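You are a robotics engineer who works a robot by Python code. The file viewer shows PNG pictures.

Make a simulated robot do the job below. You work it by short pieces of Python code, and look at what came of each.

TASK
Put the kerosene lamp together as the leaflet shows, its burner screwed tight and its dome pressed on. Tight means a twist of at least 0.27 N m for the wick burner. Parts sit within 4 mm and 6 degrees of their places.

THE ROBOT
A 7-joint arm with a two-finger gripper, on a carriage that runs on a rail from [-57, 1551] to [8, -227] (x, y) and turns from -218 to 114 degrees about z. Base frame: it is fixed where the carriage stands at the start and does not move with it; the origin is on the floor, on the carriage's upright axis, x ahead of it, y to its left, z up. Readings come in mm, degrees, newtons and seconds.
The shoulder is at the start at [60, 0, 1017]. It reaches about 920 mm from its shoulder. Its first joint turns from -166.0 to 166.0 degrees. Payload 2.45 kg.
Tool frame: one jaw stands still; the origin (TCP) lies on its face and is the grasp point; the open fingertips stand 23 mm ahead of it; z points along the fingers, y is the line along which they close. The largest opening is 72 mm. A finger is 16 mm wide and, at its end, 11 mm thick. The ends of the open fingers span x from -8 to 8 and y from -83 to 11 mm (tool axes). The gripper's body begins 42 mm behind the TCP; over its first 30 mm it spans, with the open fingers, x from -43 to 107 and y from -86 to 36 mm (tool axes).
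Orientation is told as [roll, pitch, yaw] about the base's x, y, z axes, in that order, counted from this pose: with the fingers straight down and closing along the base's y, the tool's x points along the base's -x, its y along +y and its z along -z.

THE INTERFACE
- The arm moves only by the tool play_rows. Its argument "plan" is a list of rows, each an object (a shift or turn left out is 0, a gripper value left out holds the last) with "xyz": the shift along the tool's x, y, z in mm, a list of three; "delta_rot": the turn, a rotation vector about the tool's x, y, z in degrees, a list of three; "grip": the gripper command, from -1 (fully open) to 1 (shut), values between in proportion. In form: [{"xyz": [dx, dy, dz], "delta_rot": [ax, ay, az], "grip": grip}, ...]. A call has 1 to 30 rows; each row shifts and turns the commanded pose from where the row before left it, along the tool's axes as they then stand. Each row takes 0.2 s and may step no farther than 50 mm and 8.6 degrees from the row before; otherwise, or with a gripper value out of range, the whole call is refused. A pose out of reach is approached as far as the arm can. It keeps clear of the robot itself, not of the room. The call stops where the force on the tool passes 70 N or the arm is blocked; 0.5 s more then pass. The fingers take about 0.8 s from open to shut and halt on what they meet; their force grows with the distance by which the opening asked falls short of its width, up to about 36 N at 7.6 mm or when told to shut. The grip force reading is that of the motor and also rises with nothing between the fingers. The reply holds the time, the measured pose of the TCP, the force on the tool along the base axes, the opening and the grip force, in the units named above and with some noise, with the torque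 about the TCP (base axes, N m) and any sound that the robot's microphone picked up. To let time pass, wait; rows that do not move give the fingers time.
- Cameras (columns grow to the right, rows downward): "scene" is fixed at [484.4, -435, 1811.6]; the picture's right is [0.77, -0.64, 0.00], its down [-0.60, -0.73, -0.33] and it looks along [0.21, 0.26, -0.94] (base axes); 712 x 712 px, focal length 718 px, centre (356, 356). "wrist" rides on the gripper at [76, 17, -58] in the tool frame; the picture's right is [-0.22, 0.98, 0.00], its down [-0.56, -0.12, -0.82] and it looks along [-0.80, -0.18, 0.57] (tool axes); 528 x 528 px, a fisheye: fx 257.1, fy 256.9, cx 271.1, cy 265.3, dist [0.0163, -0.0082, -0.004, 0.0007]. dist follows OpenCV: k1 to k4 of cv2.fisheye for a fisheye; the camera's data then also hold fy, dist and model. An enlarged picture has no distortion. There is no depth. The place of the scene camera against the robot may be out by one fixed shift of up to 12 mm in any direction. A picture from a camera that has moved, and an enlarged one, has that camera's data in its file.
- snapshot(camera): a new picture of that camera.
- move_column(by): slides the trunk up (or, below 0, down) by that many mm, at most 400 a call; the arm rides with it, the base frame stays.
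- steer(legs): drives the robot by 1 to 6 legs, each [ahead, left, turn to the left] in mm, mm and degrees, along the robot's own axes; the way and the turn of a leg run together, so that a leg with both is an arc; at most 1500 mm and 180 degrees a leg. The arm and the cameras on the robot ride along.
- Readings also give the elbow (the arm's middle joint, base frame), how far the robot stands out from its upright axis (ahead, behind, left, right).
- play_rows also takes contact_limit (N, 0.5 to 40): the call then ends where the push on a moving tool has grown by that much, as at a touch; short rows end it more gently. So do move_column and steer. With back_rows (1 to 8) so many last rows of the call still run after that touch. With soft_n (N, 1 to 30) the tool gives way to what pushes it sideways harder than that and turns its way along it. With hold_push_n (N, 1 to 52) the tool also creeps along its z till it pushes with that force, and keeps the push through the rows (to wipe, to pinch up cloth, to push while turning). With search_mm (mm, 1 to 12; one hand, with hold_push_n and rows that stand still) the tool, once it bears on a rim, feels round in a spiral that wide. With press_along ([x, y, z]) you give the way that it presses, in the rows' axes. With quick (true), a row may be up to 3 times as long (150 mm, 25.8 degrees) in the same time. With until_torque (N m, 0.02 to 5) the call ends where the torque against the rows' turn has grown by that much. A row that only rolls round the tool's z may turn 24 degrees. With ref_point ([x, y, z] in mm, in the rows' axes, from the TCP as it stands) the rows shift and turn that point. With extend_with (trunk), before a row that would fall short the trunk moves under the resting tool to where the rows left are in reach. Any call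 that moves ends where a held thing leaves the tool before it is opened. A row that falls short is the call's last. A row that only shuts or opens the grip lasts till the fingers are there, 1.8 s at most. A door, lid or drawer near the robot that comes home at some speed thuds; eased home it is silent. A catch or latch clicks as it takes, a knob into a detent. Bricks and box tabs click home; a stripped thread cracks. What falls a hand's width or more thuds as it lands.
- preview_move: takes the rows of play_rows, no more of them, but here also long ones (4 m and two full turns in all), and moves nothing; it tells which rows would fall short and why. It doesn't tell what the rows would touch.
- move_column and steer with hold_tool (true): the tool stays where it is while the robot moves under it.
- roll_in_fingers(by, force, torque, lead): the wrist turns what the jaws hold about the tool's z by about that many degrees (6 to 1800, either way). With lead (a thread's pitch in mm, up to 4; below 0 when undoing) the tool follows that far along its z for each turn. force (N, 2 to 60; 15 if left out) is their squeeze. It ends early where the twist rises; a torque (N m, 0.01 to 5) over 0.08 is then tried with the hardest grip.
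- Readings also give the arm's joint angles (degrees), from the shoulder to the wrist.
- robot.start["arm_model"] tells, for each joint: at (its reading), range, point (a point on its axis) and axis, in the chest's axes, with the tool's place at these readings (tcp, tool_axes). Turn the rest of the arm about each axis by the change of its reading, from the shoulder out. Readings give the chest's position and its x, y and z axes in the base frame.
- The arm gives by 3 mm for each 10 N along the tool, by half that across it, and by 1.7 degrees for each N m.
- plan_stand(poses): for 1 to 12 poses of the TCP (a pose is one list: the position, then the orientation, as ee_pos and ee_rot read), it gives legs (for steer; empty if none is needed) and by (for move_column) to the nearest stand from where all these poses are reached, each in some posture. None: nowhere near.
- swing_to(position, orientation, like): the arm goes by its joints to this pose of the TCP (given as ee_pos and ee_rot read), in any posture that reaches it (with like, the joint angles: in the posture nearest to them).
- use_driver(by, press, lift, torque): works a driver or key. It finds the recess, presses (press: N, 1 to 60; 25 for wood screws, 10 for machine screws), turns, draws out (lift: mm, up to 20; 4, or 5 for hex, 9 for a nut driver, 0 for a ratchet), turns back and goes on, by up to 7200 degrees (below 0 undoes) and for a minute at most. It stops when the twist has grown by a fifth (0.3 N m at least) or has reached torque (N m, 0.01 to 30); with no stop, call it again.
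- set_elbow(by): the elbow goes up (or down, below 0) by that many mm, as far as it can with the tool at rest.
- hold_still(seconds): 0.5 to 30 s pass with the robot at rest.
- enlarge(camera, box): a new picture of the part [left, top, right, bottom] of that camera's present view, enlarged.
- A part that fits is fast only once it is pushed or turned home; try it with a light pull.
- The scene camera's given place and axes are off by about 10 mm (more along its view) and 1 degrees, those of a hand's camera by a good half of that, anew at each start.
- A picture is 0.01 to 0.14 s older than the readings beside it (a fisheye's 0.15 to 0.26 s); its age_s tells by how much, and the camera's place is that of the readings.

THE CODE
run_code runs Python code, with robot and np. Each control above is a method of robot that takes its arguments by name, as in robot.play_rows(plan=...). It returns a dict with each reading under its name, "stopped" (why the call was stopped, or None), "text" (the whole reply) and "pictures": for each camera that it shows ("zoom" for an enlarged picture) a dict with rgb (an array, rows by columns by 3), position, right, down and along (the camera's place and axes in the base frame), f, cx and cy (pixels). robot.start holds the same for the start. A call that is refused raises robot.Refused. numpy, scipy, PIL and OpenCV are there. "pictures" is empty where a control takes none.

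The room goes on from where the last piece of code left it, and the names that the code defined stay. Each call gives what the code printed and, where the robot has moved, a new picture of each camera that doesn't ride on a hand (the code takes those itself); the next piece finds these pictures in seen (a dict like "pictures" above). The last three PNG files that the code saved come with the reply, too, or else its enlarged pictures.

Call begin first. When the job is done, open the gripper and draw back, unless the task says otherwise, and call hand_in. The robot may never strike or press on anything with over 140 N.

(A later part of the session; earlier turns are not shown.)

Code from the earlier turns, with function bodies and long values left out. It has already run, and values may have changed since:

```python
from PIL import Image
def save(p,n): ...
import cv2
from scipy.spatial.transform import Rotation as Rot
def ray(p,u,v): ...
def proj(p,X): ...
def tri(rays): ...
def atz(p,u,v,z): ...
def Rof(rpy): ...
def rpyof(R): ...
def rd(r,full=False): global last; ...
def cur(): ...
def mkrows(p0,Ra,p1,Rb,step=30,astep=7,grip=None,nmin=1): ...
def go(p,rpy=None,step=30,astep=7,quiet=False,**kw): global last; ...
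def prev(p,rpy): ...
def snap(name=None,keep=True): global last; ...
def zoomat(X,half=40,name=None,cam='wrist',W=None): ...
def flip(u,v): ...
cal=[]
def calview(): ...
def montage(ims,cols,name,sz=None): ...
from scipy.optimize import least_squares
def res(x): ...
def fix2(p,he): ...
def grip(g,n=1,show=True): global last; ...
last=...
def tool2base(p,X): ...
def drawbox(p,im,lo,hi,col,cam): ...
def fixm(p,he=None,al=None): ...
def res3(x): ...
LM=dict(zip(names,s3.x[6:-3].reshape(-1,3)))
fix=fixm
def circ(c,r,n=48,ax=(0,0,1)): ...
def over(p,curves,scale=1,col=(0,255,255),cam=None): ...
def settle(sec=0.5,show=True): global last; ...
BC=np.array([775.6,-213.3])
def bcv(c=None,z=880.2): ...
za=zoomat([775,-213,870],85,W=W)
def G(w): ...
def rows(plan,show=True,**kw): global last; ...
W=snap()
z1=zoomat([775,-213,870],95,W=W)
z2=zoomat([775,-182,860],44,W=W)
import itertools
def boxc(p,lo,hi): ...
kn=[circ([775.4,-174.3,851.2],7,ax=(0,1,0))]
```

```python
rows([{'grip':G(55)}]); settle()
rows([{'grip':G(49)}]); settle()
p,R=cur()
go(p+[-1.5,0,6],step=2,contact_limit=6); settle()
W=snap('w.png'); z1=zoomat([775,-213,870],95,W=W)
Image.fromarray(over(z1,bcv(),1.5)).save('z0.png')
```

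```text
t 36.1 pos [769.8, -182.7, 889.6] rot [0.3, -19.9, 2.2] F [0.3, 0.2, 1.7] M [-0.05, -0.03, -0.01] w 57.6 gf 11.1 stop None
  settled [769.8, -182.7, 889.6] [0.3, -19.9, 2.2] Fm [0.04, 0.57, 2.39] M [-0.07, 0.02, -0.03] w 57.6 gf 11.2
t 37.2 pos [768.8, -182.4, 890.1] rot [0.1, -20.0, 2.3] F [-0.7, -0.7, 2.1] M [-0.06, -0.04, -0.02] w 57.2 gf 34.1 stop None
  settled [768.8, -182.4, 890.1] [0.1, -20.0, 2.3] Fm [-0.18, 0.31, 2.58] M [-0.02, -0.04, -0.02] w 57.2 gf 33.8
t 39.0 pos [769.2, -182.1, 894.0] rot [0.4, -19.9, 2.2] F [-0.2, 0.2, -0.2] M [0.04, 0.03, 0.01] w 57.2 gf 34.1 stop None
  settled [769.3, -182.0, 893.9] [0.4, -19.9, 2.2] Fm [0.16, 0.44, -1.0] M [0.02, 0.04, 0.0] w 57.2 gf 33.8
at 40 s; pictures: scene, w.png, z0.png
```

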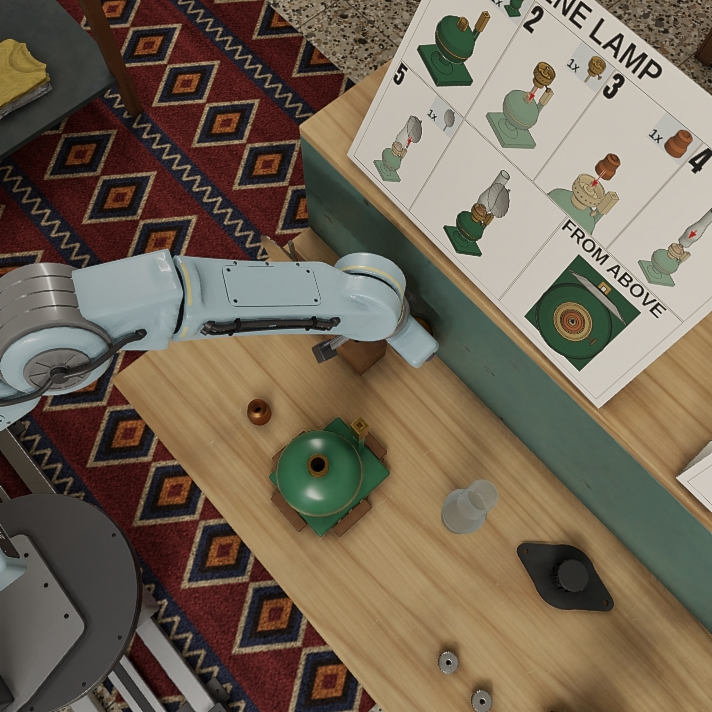

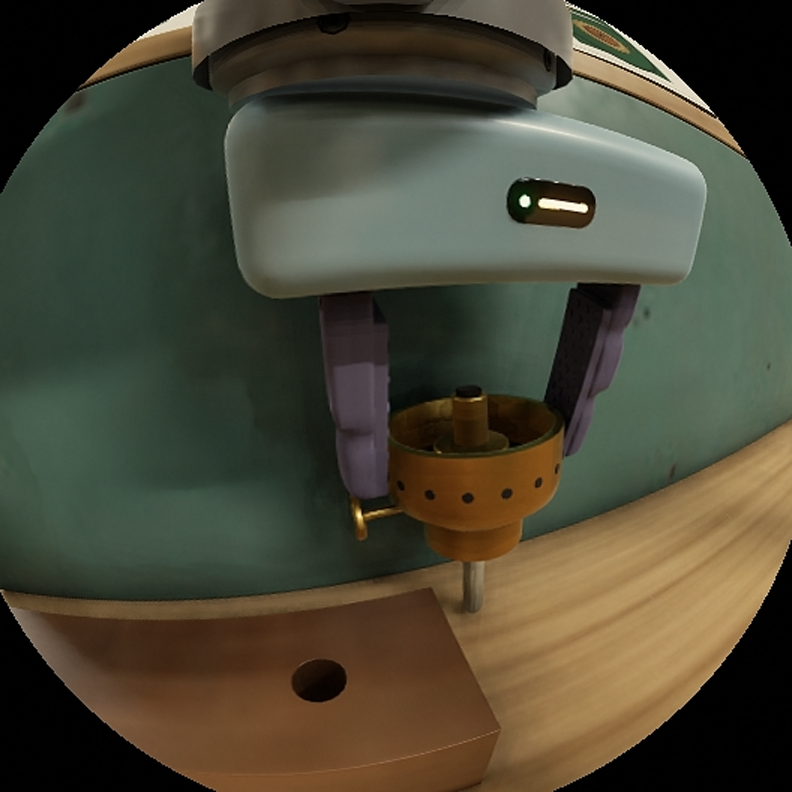

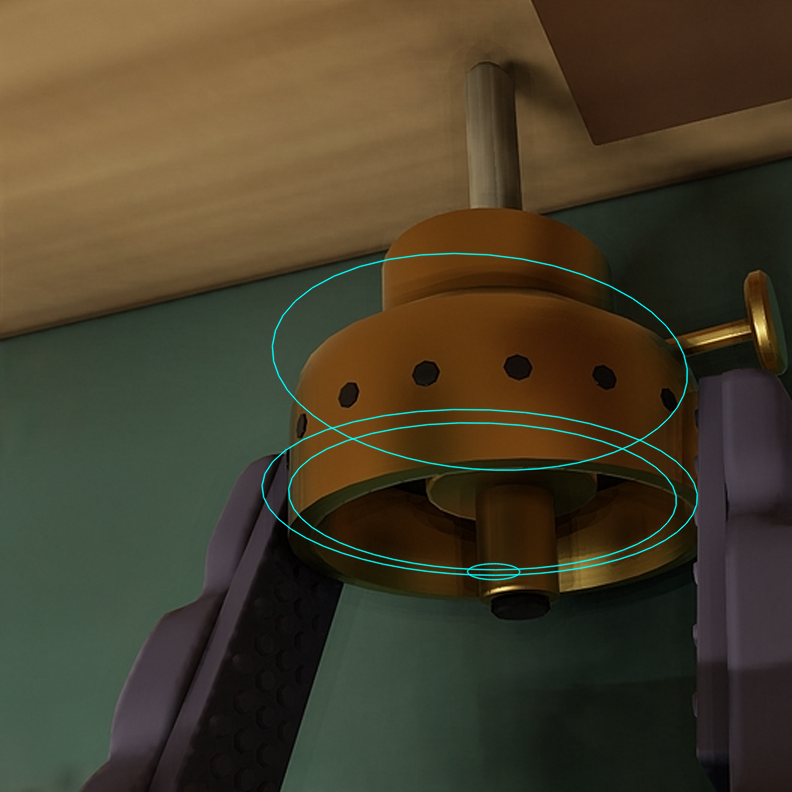

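```python
p,R=cur()
go(p+[-6,0,25],step=6); go(p+[-15,0,62],step=12); settle()
W=snap('w.png'); z1=zoomat(tool2base(W,[0,-29,30]),95,W=W)
Image.fromarray(cv2.resize(z1['rgb'],None,fx=2,fy=2,interpolation=cv2.INTER_CUBIC)).save('z0.png')
```

```text
t 41.0 pos [761.7, -182.1, 918.5] rot [0.4, -19.9, 2.2] F [-0.7, -0.6, -0.6] M [0.02, 0.04, -0.03] w 57.2 gf 34.4 stop None
t 42.2 pos [755.1, -182.2, 954.5] rot [0.4, -19.9, 2.2] F [0.4, 0.3, -0.9] M [0.03, 0.02, 0.02] w 57.2 gf 34.6 stop None
  settled [755.1, -182.2, 954.4] [0.4, -19.9, 2.2] Fm [0.4, 0.21, -0.8] M [0.02, -0.03, 0.01] w 57.2 gf 34.3
at 43 s; pictures: scene, w.png, z0.png
```

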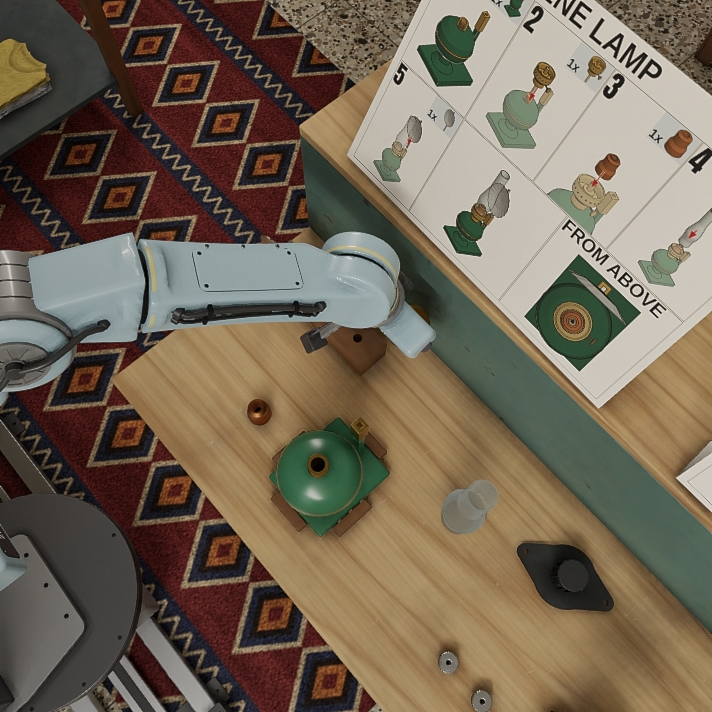

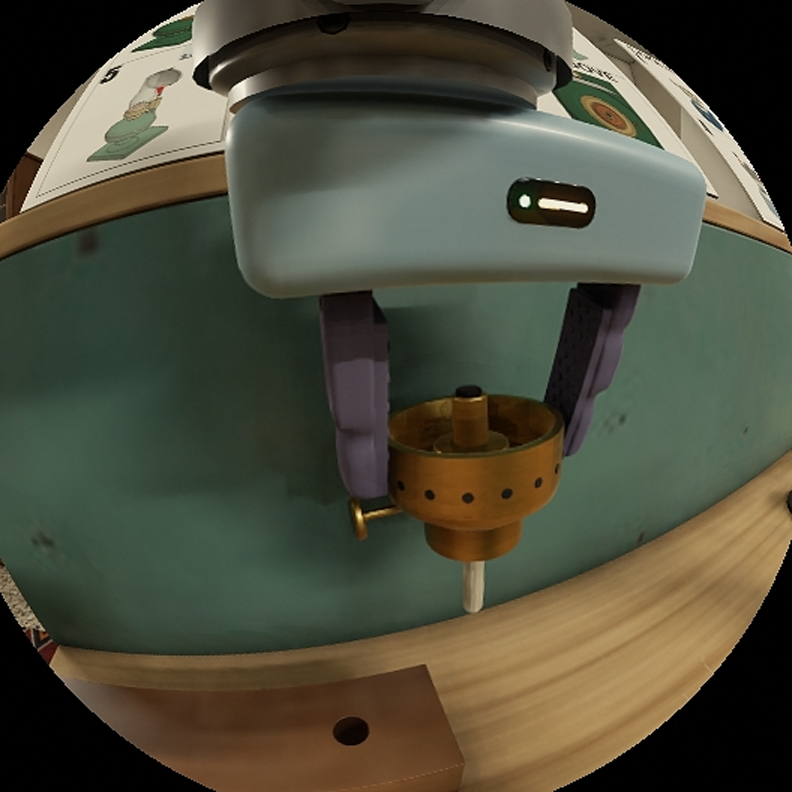

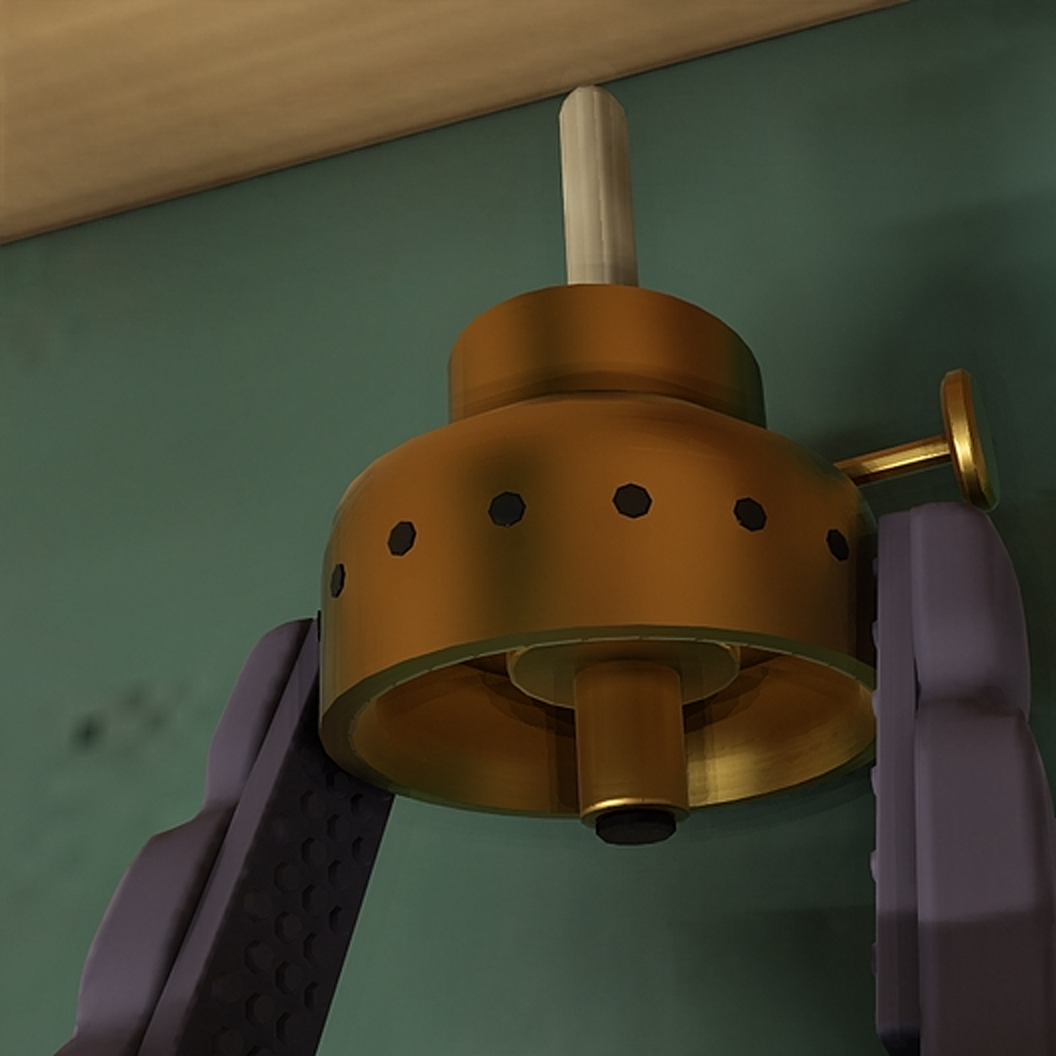

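```python
def d2circ(cam,uv,c,r,ax):
    P=np.array([proj(cam,X) for X in circ(c,r,120,ax)]); A=P[:-1];B=P[1:];d=B-A
    out=[]
    cen=P[:-1].mean(0)
    for q in np.atleast_2d(uv):
        t=np.clip(((q-A)*d).sum(1)/(d*d).sum(1),0,1); N=A+t[:,None]*d; i=np.argmin(np.linalg.norm(N-q,axis=1))
        out.append(np.linalg.norm(N[i]-q)*np.sign(np.linalg.norm(q-cen)-np.linalg.norm(N[i]-cen)))
    return np.array(out)
def sc(pts,k): return (np.array(pts,float)+.5)/k-.5
def axof(a,b): v=np.array([a,b,1.]);return v/np.linalg.norm(v)
# standing model from za (picked in the 1.5x picture)
ca=fix(za)
rimA=sc([(1056-792,503),(1100-792,449),(1180-792,421),(1260-792,416),(1350-792,427),(1420-792,455),(1478-792,525),(1440-792,577),(1370-792,604),(1290-792,611),(1200-792,602),(1110-792,570)],1.5)
def fa(x):
    c=x[:3];ax=np.array([0,0,1.])
    return np.r_[d2circ(ca,rimA,c,28.7,ax),proj(ca,c+ax*x[3])-sc((1278-792,595),1.5),d2circ(ca,sc([(1275-792,77),(1254-792,92),(1298-792,97)],1.5),c-ax*x[4],3.5,ax)]
sa=least_squares(fa,[775.6,-213.3,880,9,80]);print(sa.x,sa.fun)
cb=fix(z1)
rimB=sc([(322,722),(360,681),(440,647),(530,629),(620,624),(720,627),(800,641),(860,660),(345,768),(400,797),(480,811),(560,816),(700,814),(800,794),(860,769)],2)
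def fb(x):
    c=x[:3];ax=axof(*x[3:5])
    return np.r_[d2circ(cb,rimB,c,28.7,ax),proj(cb,c+ax*sa.x[3])-sc((636,826),2),d2circ(cb,sc([(592,86),(560,108),(626,115)],2),c-ax*sa.x[4],3.5,ax)]
sb=least_squares(fb,[764,-211,945,0.04,0]);print(sb.x,sb.fun)
p,R=cur(); ax=axof(*sb.x[3:5]); Bt_c=R.T@(sb.x[:3]-p); Bt_a=R.T@ax; print(Bt_c,Bt_a,np.degrees(np.arctan(sb.x[3:5])))
cv=[circ(sb.x[:3],28.7,ax=ax),circ(sb.x[:3]-ax*20,28.7,ax=ax),circ(sb.x[:3]-ax*43,17,ax=ax),circ(sb.x[:3]-ax*sa.x[4],3.5,ax=ax),circ(sb.x[:3]+ax*sa.x[3],3.5,ax=ax)]
Image.fromarray(over(z1,cv,2)).save('z0.png')
```

```text
[ 776.87 -213.82  879.36    9.6    81.81] [ 1.08 -2.29 -0.94 -0.41  1.06  0.59  1.77 -0.67 -0.53 -1.01 -0.6   0.11
 -0.31 -0.    0.09  2.12 -1.06]
[ 762.79 -210.54  945.18    0.02    0.03] [ 0.34 -0.32  0.2   0.25 -0.65 -0.31 -0.56  0.46  0.13  1.17 -0.74 -1.64
  0.88  1.47  1.26 -0.13  3.13 -0.01  2.07  1.39]
[ -3.07 -28.69  10.71] [-0.36  0.04 -0.93] [1.28 1.89]
at 43 s; pictures: z0.png
```

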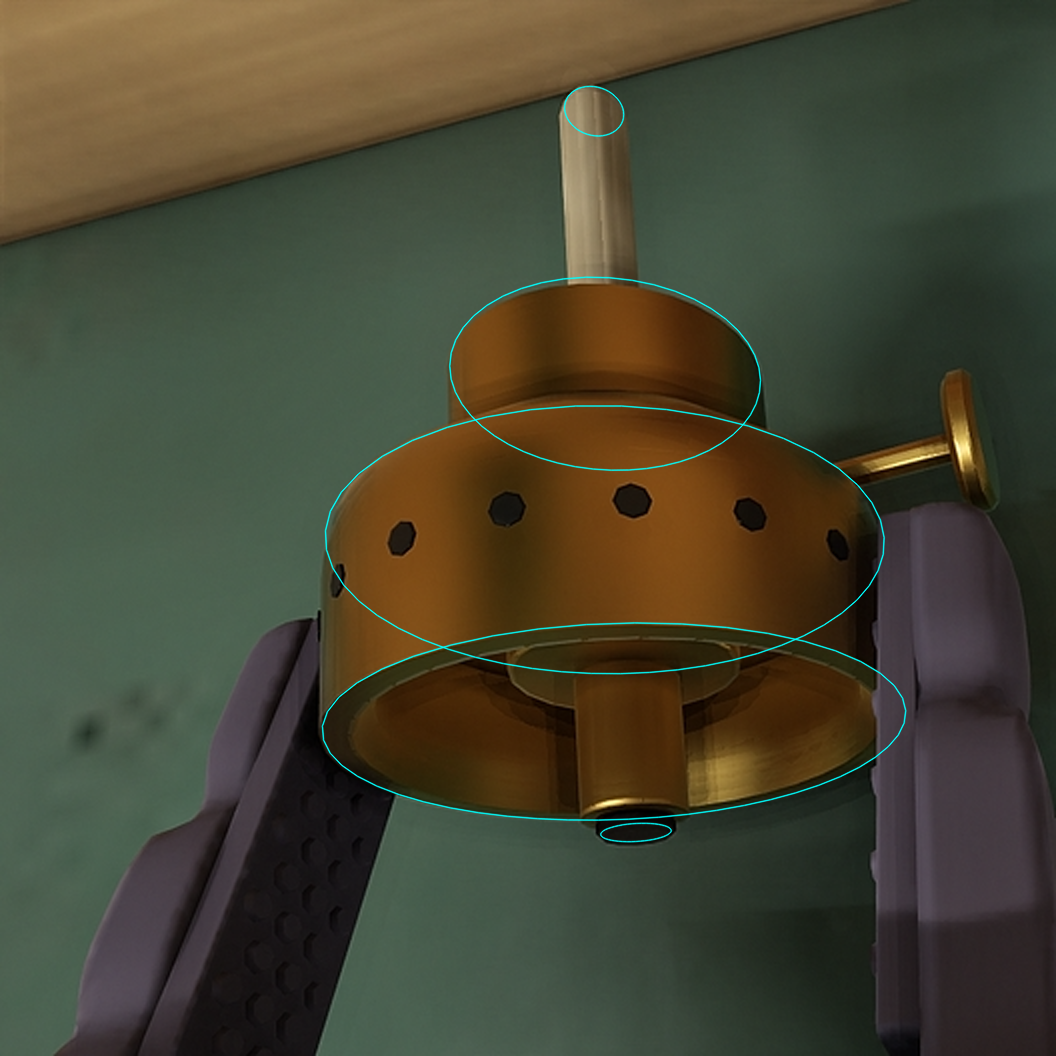

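```python
def virt(p,X,fov=40,N=500,up=(0,0,1)):
    """virtual upright pinhole view of picture p centred on X"""
    c=fix(p) if 'ee_pos' in p else p
    a=np.array(X,float)-c['position'];a/=np.linalg.norm(a); r=np.cross(a,up);r/=np.linalg.norm(r);d=np.cross(a,r)
    f=N/2/np.tan(np.radians(fov/2)); u,v=np.meshgrid(np.arange(N),np.arange(N))
    D=((u-(N-1)/2)/f)[...,None]*r+((v-(N-1)/2)/f)[...,None]*d+a
    x=D@c['right'];y=D@c['down'];z=D@c['along']
    if c.get('model')=='fisheye':
        rr=np.hypot(x,y);t=np.arctan2(rr,z);k=c['dist'];td=t*(1+k[0]*t**2+k[1]*t**4+k[2]*t**6+k[3]*t**8)
        mu=c['cx']+c['f']*td*x/rr;mv=c['cy']+c['fy']*td*y/rr
    else: mu=c['cx']+c['f']*x/z;mv=c['cy']+c.get('fy',c['f'])*y/z
    im=cv2.remap(np.asarray(p['rgb']),mu.astype(np.float32),mv.astype(np.float32),cv2.INTER_CUBIC)
    return dict(rgb=im,position=c['position'],right=r,down=d,along=a,f=f,cx=(N-1)/2,cy=(N-1)/2)
RV=[virt(cal[i]['W'],[705,-35,905],45) for i in(0,1,2,3,5,6)]
montage([v['rgb'] for v in RV],3,'m0.png')
```

```text
at 43 s; pictures: m0.png
```

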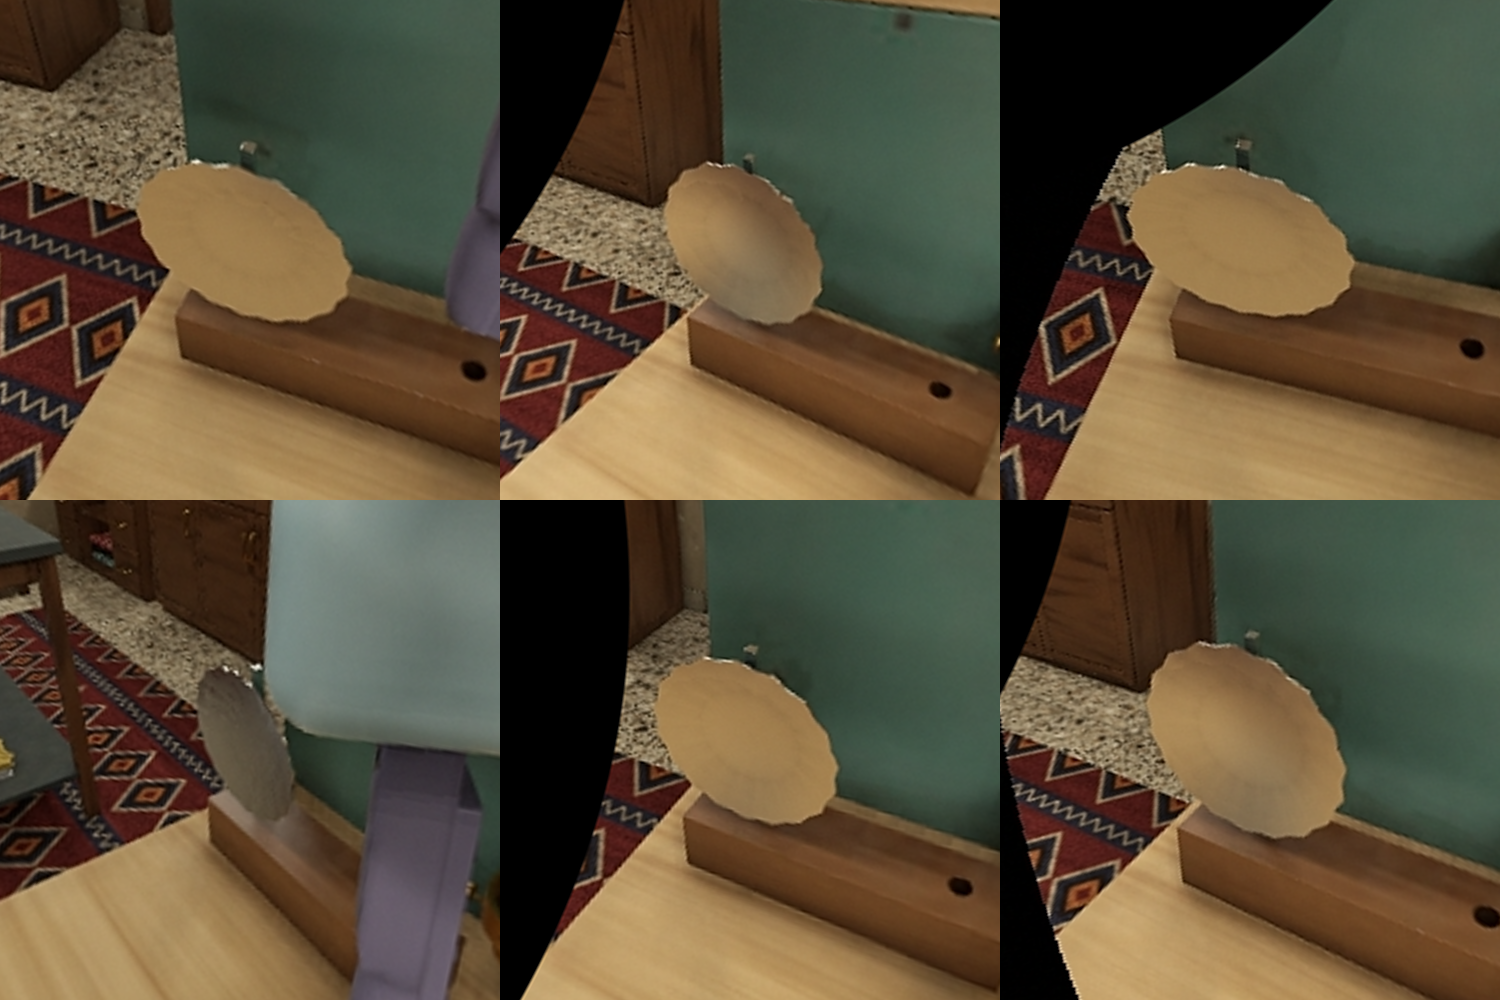

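```python
print('rod',tri([ray(RV[0],248,148),ray(RV[1],249,159),ray(RV[2],243,145),ray(RV[3],257,168),ray(RV[4],250,150),ray(RV[5],252,135)]))
rp=[[(137,205),(160,167),(240,168),(320,210),(352,270),(300,320),(220,309),(155,258)],
[(165,212),(205,163),(270,187),(318,255),(310,303),(270,325),(190,272)],
[(128,207),(190,164),(280,180),(353,255),(320,305),(240,312),(150,262)],
[(198,205),(220,166),(292,265),(280,320),(225,283)],
[(156,215),(205,158),(280,185),(336,262),(300,320),(200,293)],
[(147,210),(200,143),(290,175),(346,268),(300,335),(190,295)]]
def fr(x):
    return np.concatenate([d2circ(v,np.array(q,float),x[:3],x[3],[np.cos(x[4]),np.sin(x[4]),x[5]]) for v,q in zip(RV,rp)])
sr=least_squares(fr,[700,-35,905,52,0,0]);print(sr.x,np.degrees(sr.x[4]),np.abs(sr.fun).max())
```

```text
rod (array([714.49, -29.5 , 959.73]), [0.9, 1.4, 0.9, 0.3, 0.5, 0.6])
[702.16 -30.05 905.96  55.05   0.05   0.04] 2.5921848967190284 5.041912635742993
at 43 s; pictures: none, as the robot has not moved
```

```python
def align(R,a_t,target=(0,0,1.)):
    a=R@a_t; v=np.cross(a,target); sn=np.linalg.norm(v)
    return Rot.from_rotvec(v/max(sn,1e-12)*np.arctan2(sn,a@np.array(target))).as_matrix()@R
Rp=align(Rof([0,-20,30]),Bt_a); print(rpyof(Rp))
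H=LM['hole'].copy();H[2]=840.5
def tcp_for(point_t,X,R): return np.array(X,float)-R@point_t
tip_t=Bt_c-Bt_a*81
go(tcp_for(tip_t,[745,-195,868],Rp),Rp,step=12,astep=5)
go(tcp_for(tip_t,H+[0,0,8],Rp),Rp,step=8); settle()
W=snap('w.png'); z1=zoomat(H+[0,0,10],44,W=W)
p,R=cur(); tip=p+R@tip_t; print('tip',tip,R@Bt_a)
Image.fromarray(over(z1,[circ(H,6.5),circ(tip,4),circ([tip[0],tip[1],H[2]],4)],1.5)).save('z0.png')
```

```text
[  2.37 -21.24  29.17]
t 44.2 pos [724.5, -174.6, 960.3] rot [2.3, -21.3, 29.1] F [-0.3, -0.1, -0.7] M [0.04, -0.02, 0.03] w 57.2 gf 33.9 stop None
t 46.0 pos [706.8, -134.2, 938.6] rot [2.3, -21.3, 29.0] F [-0.8, -0.2, -0.8] M [0.03, 0.02, -0.02] w 57.2 gf 34.4 stop None
  settled [706.8, -134.0, 938.3] [2.3, -21.3, 29.0] Fm [-0.12, -0.33, -0.76] M [-0.01, 0.03, 0.0] w 57.2 gf 33.7
tip [ 726.88 -155.26  847.37] [-0.  0.  1.]
at 46 s; pictures: scene, w.png, z0.png
```

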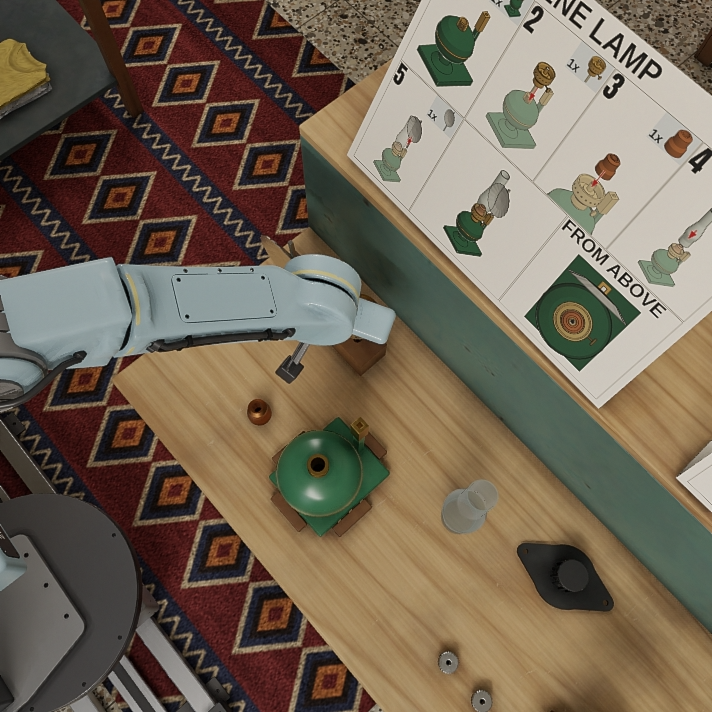

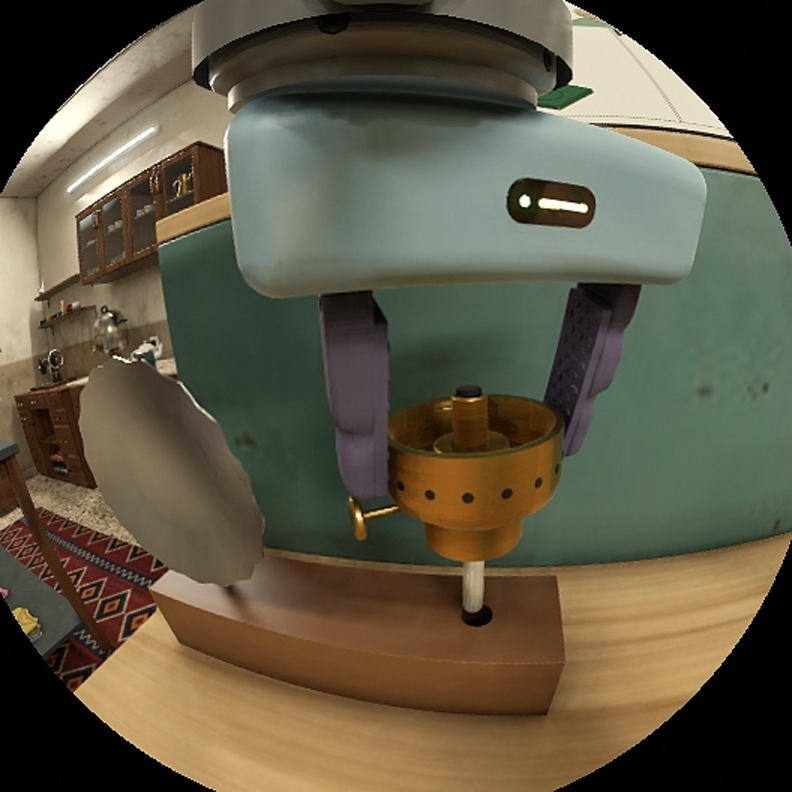

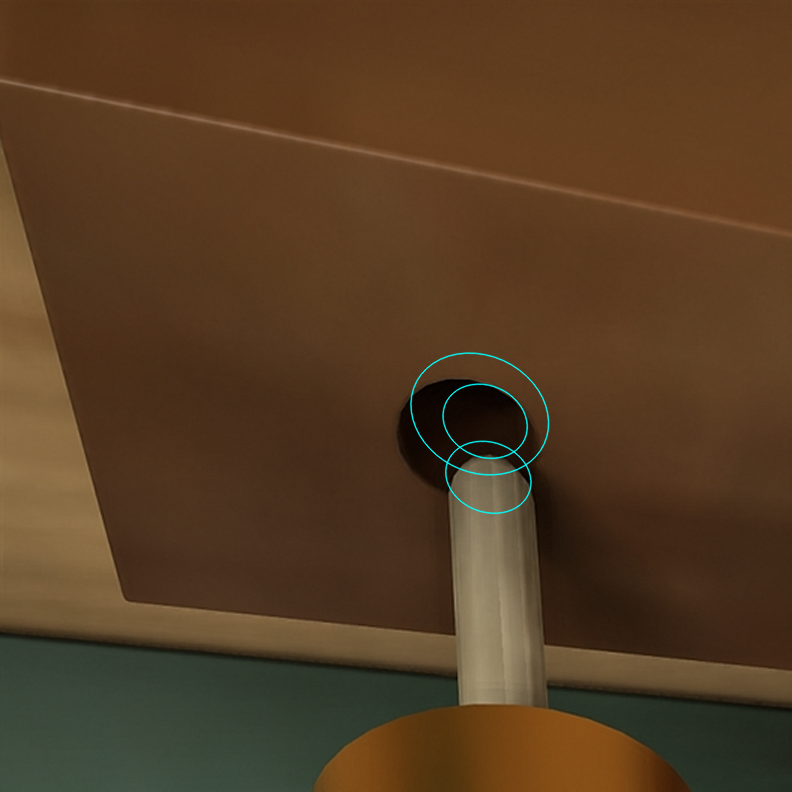

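```python
c=fix(z1)
h=atz(c,*sc((466,438),1.5),H[2]); t=atz(c,*sc((491,490),1.5),tip[2]); print(h,t)
d=h-t; d[2]=0
p,R=cur()
go(p+d,R,step=2); 
go(p+d+[0,0,-12],R,step=3,contact_limit=3); settle()
W=snap(); z1=zoomat(H+[0,0,10],44,W=W); save(z1,'z0.png')
```

```text
[ 729.05 -156.95  840.5 ] [ 728.21 -154.91  847.37]
t 47.1 pos [707.7, -135.2, 939.9] rot [2.3, -21.3, 29.0] F [0.1, -0.5, -0.6] M [-0.03, 0.01, -0.01] w 57.2 gf 34.4 stop None
t 48.6 pos [706.8, -135.9, 927.2] rot [2.3, -21.3, 29.0] F [-0.4, -0.3, -0.7] M [0.0, 0.03, 0.01] w 57.2 gf 34.0 stop None
  settled [706.8, -135.9, 926.9] [2.3, -21.3, 29.0] Fm [-0.44, -0.03, -0.52] M [-0.01, 0.0, -0.02] w 57.2 gf 33.4
at 49 s; pictures: scene, z0.png
```

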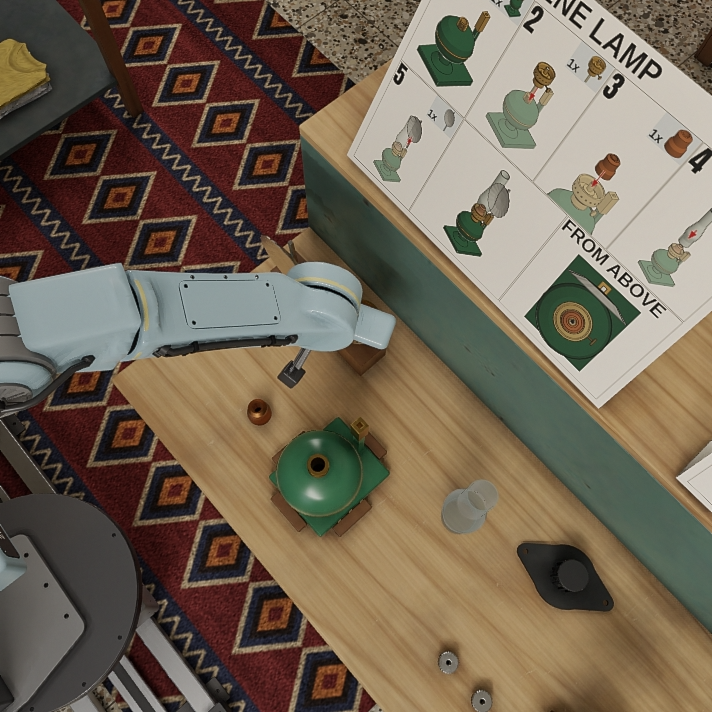

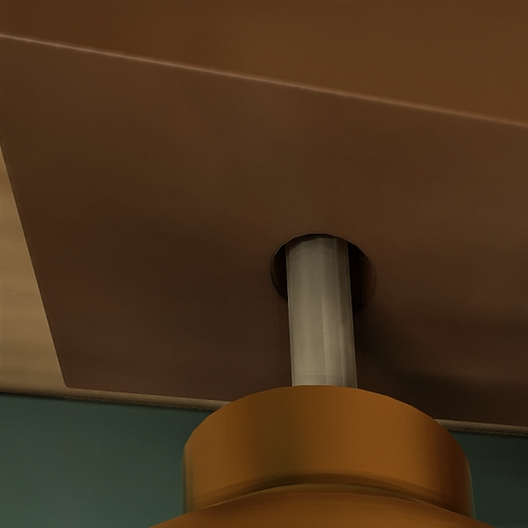

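```python
p,R=cur()
go(p+[0,0,-26],R,step=5,contact_limit=3)
p1,R=cur()
r=go(p1+[0,0,-14],R,step=1.5,contact_limit=2.5); settle()
p,R=cur(); print('rim',p+R@Bt_c)
W=snap('w.png')
```

```text
t 50.7 pos [705.9, -136.0, 900.8] rot [2.3, -21.3, 29.0] F [0.2, -0.3, 0.1] M [0.02, 0.05, -0.03] w 57.2 gf 34.3 stop None
t 52.5 pos [706.0, -136.2, 894.6] rot [2.3, -21.3, 29.0] F [-0.1, -0.2, -0.3] M [-0.02, -0.01, -0.01] w 57.2 gf 34.1 stop stopped in row 6: the force on the tool changed by as much as was asked; the commanded pose now lies on the row's line, as far along as the tool got
  settled [706.0, -136.3, 894.6] [2.3, -21.3, 29.0] Fm [0.15, 0.53, 0.36] M [0.03, 0.0, 0.04] w 57.2 gf 34.0
rim [ 725.95 -157.52  884.67]
at 53 s; pictures: scene, w.png
```

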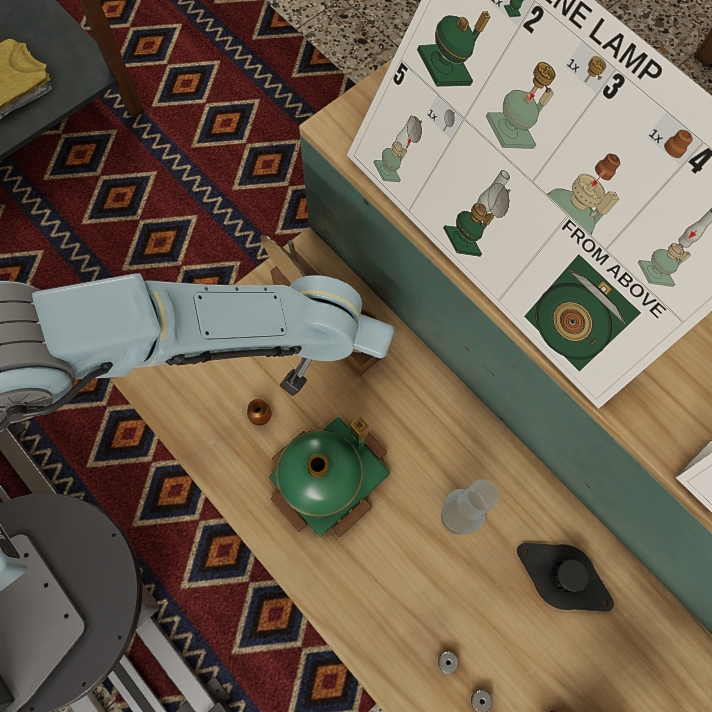

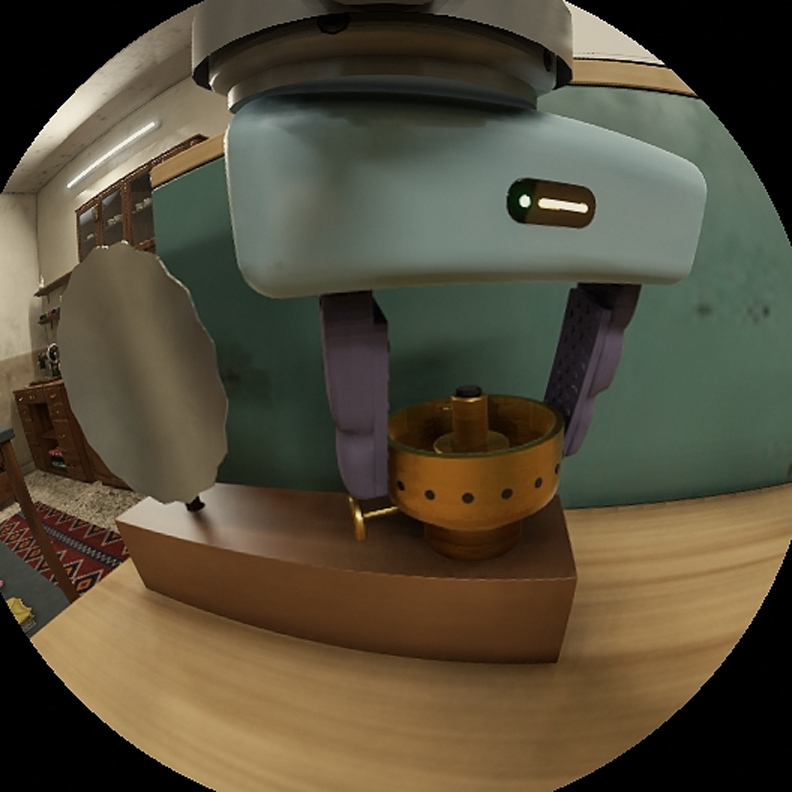

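```python
rows([{'grip':G(62)}]); rows([{'grip':-1}]); rows([{'xyz':[0,2,0]},{'xyz':[0,2,0]}])
p,R=cur()
go(p+[-3,-2,35],R,step=7)
Bc=np.array([726.3,-157.3,884.5])
Rv=Rof([0,0,3])
go(tcp_for(np.array([0,-35,0]),Bc+[0,0,50],Rv),Rv,step=10,astep=5); settle()
W=snap('w.png'); z1=zoomat(Bc-[0,0,10],80,W=W)
Image.fromarray(over(z1,bcv(Bc[:2],Bc[2]),2)).save('z0.png')
```

```text
t 53.8 pos [705.9, -136.3, 894.6] rot [2.3, -21.3, 29.0] F [-0.5, -0.5, -0.7] M [0.0, 0.03, -0.01] w 62.0 gf 0.0 stop None
t 54.4 pos [705.9, -136.2, 894.6] rot [2.3, -21.3, 29.0] F [-0.4, 0.2, 0.8] M [0.01, -0.01, -0.04] w 72.0 gf 0.1 stop None
t 55.2 pos [704.7, -133.7, 895.1] rot [2.2, -21.3, 29.1] F [-0.6, -0.2, 0.8] M [0.0, 0.01, 0.0] w 72.0 gf 0.1 stop None
t 56.6 pos [702.1, -135.3, 932.0] rot [2.2, -21.4, 29.1] F [-1.0, 1.2, 0.5] M [0.0, -0.02, -0.02] w 72.0 gf 0.0 stop None
t 58.5 pos [723.3, -122.6, 933.5] rot [-0.1, 0.4, 3.0] F [-0.7, -0.1, 0.2] M [-0.01, 0.0, -0.01] w 72.0 gf 0.0 stop None
  settled [723.2, -122.5, 933.4] [0.0, 0.3, 3.1] Fm [0.07, 0.09, -0.2] M [-0.02, -0.02, 0.0] w 72.0 gf 0.0
at 59 s; pictures: scene, w.png, z0.png
```

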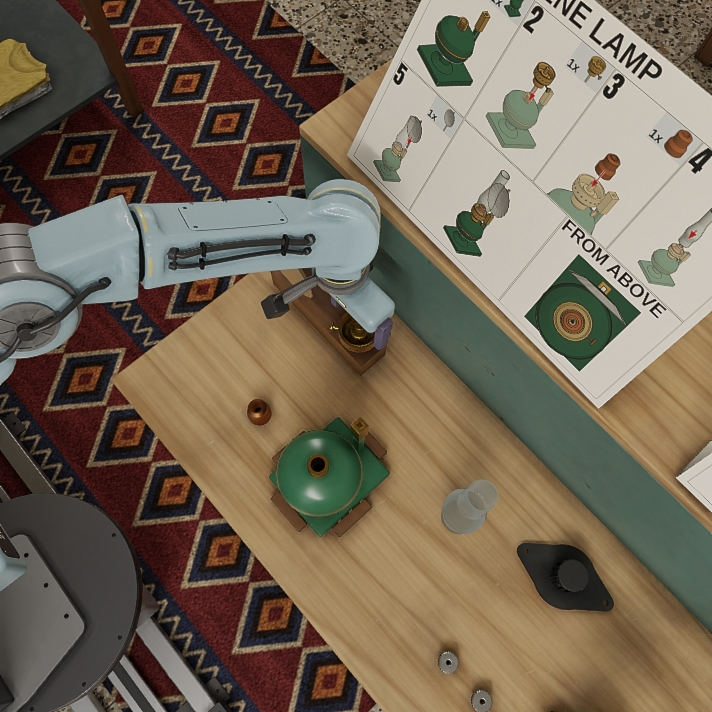

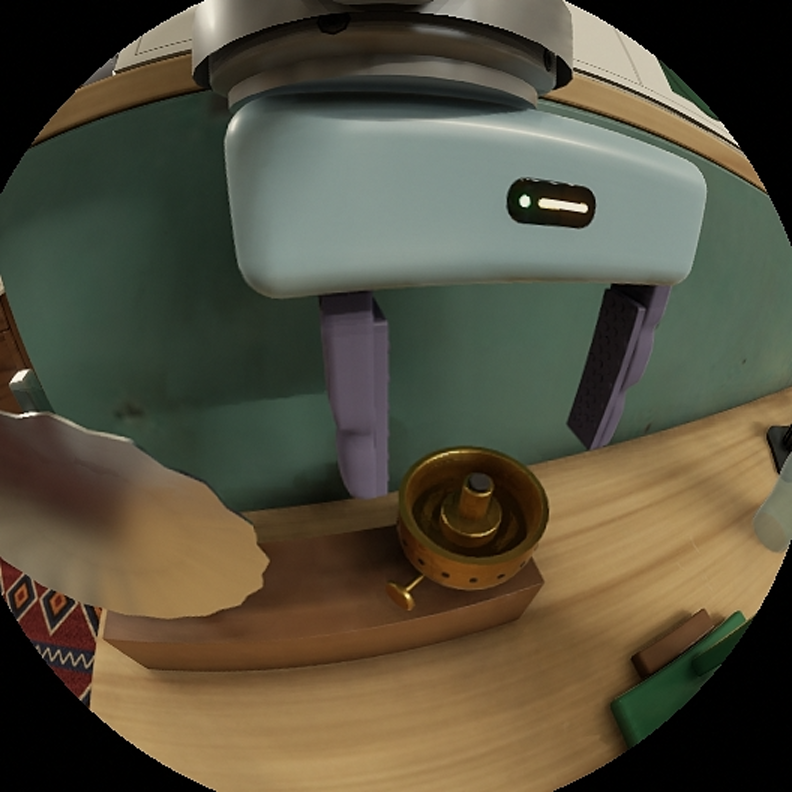

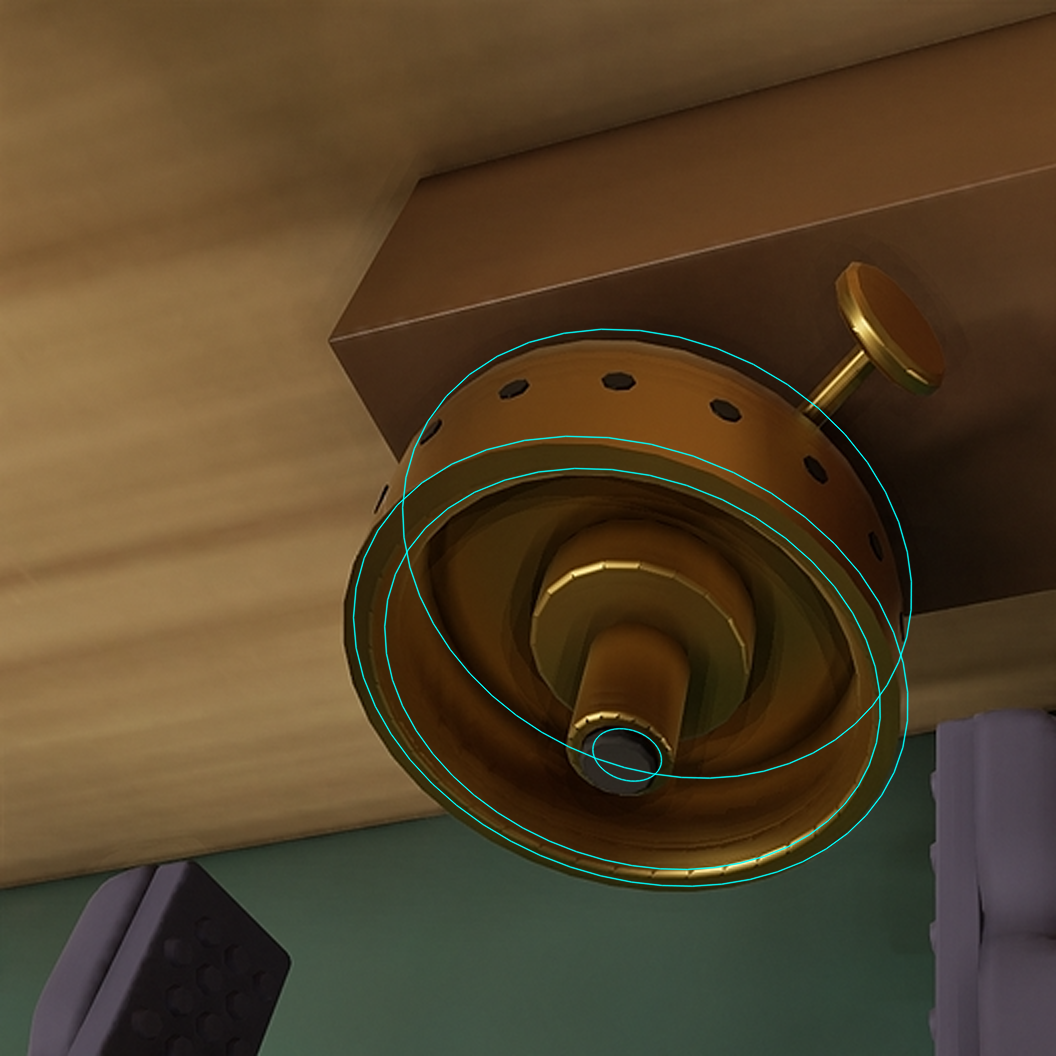

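```python
Bc=np.array([726.9,-158.2,884.5])
go(tcp_for(np.array([0,-33,0]),Bc+[0,0,25],Rv),Rv,step=5,contact_limit=4)
go(tcp_for(np.array([0,-31.5,0]),Bc+[0,0,7],Rv),Rv,step=3,contact_limit=3); settle()
W=snap('w.png'); z1=zoomat(Bc-[0,0,10],90,W=W)
Image.fromarray(over(z1,bcv(Bc[:2],Bc[2]),2)).save('z0.png')
p,R=cur(); print(R.T@(Bc-p))
```

```text
t 60.5 pos [726.6, -125.9, 908.5] rot [0.0, 0.3, 3.1] F [-0.1, -0.2, 0.3] M [0.03, 0.01, -0.02] w 72.0 gf 0.0 stop None
t 62.0 pos [724.3, -126.7, 890.5] rot [0.0, -0.4, 3.1] F [0.1, 0.7, -0.6] M [0.01, 0.0, 0.0] w 72.0 gf 0.1 stop None
  settled [724.2, -126.7, 890.8] [0.0, -0.4, 3.1] Fm [-0.11, -0.35, 0.12] M [0.0, 0.01, -0.02] w 72.0 gf 0.1
[ -0.95 -31.6    6.31]
at 63 s; pictures: scene, w.png, z0.png
```

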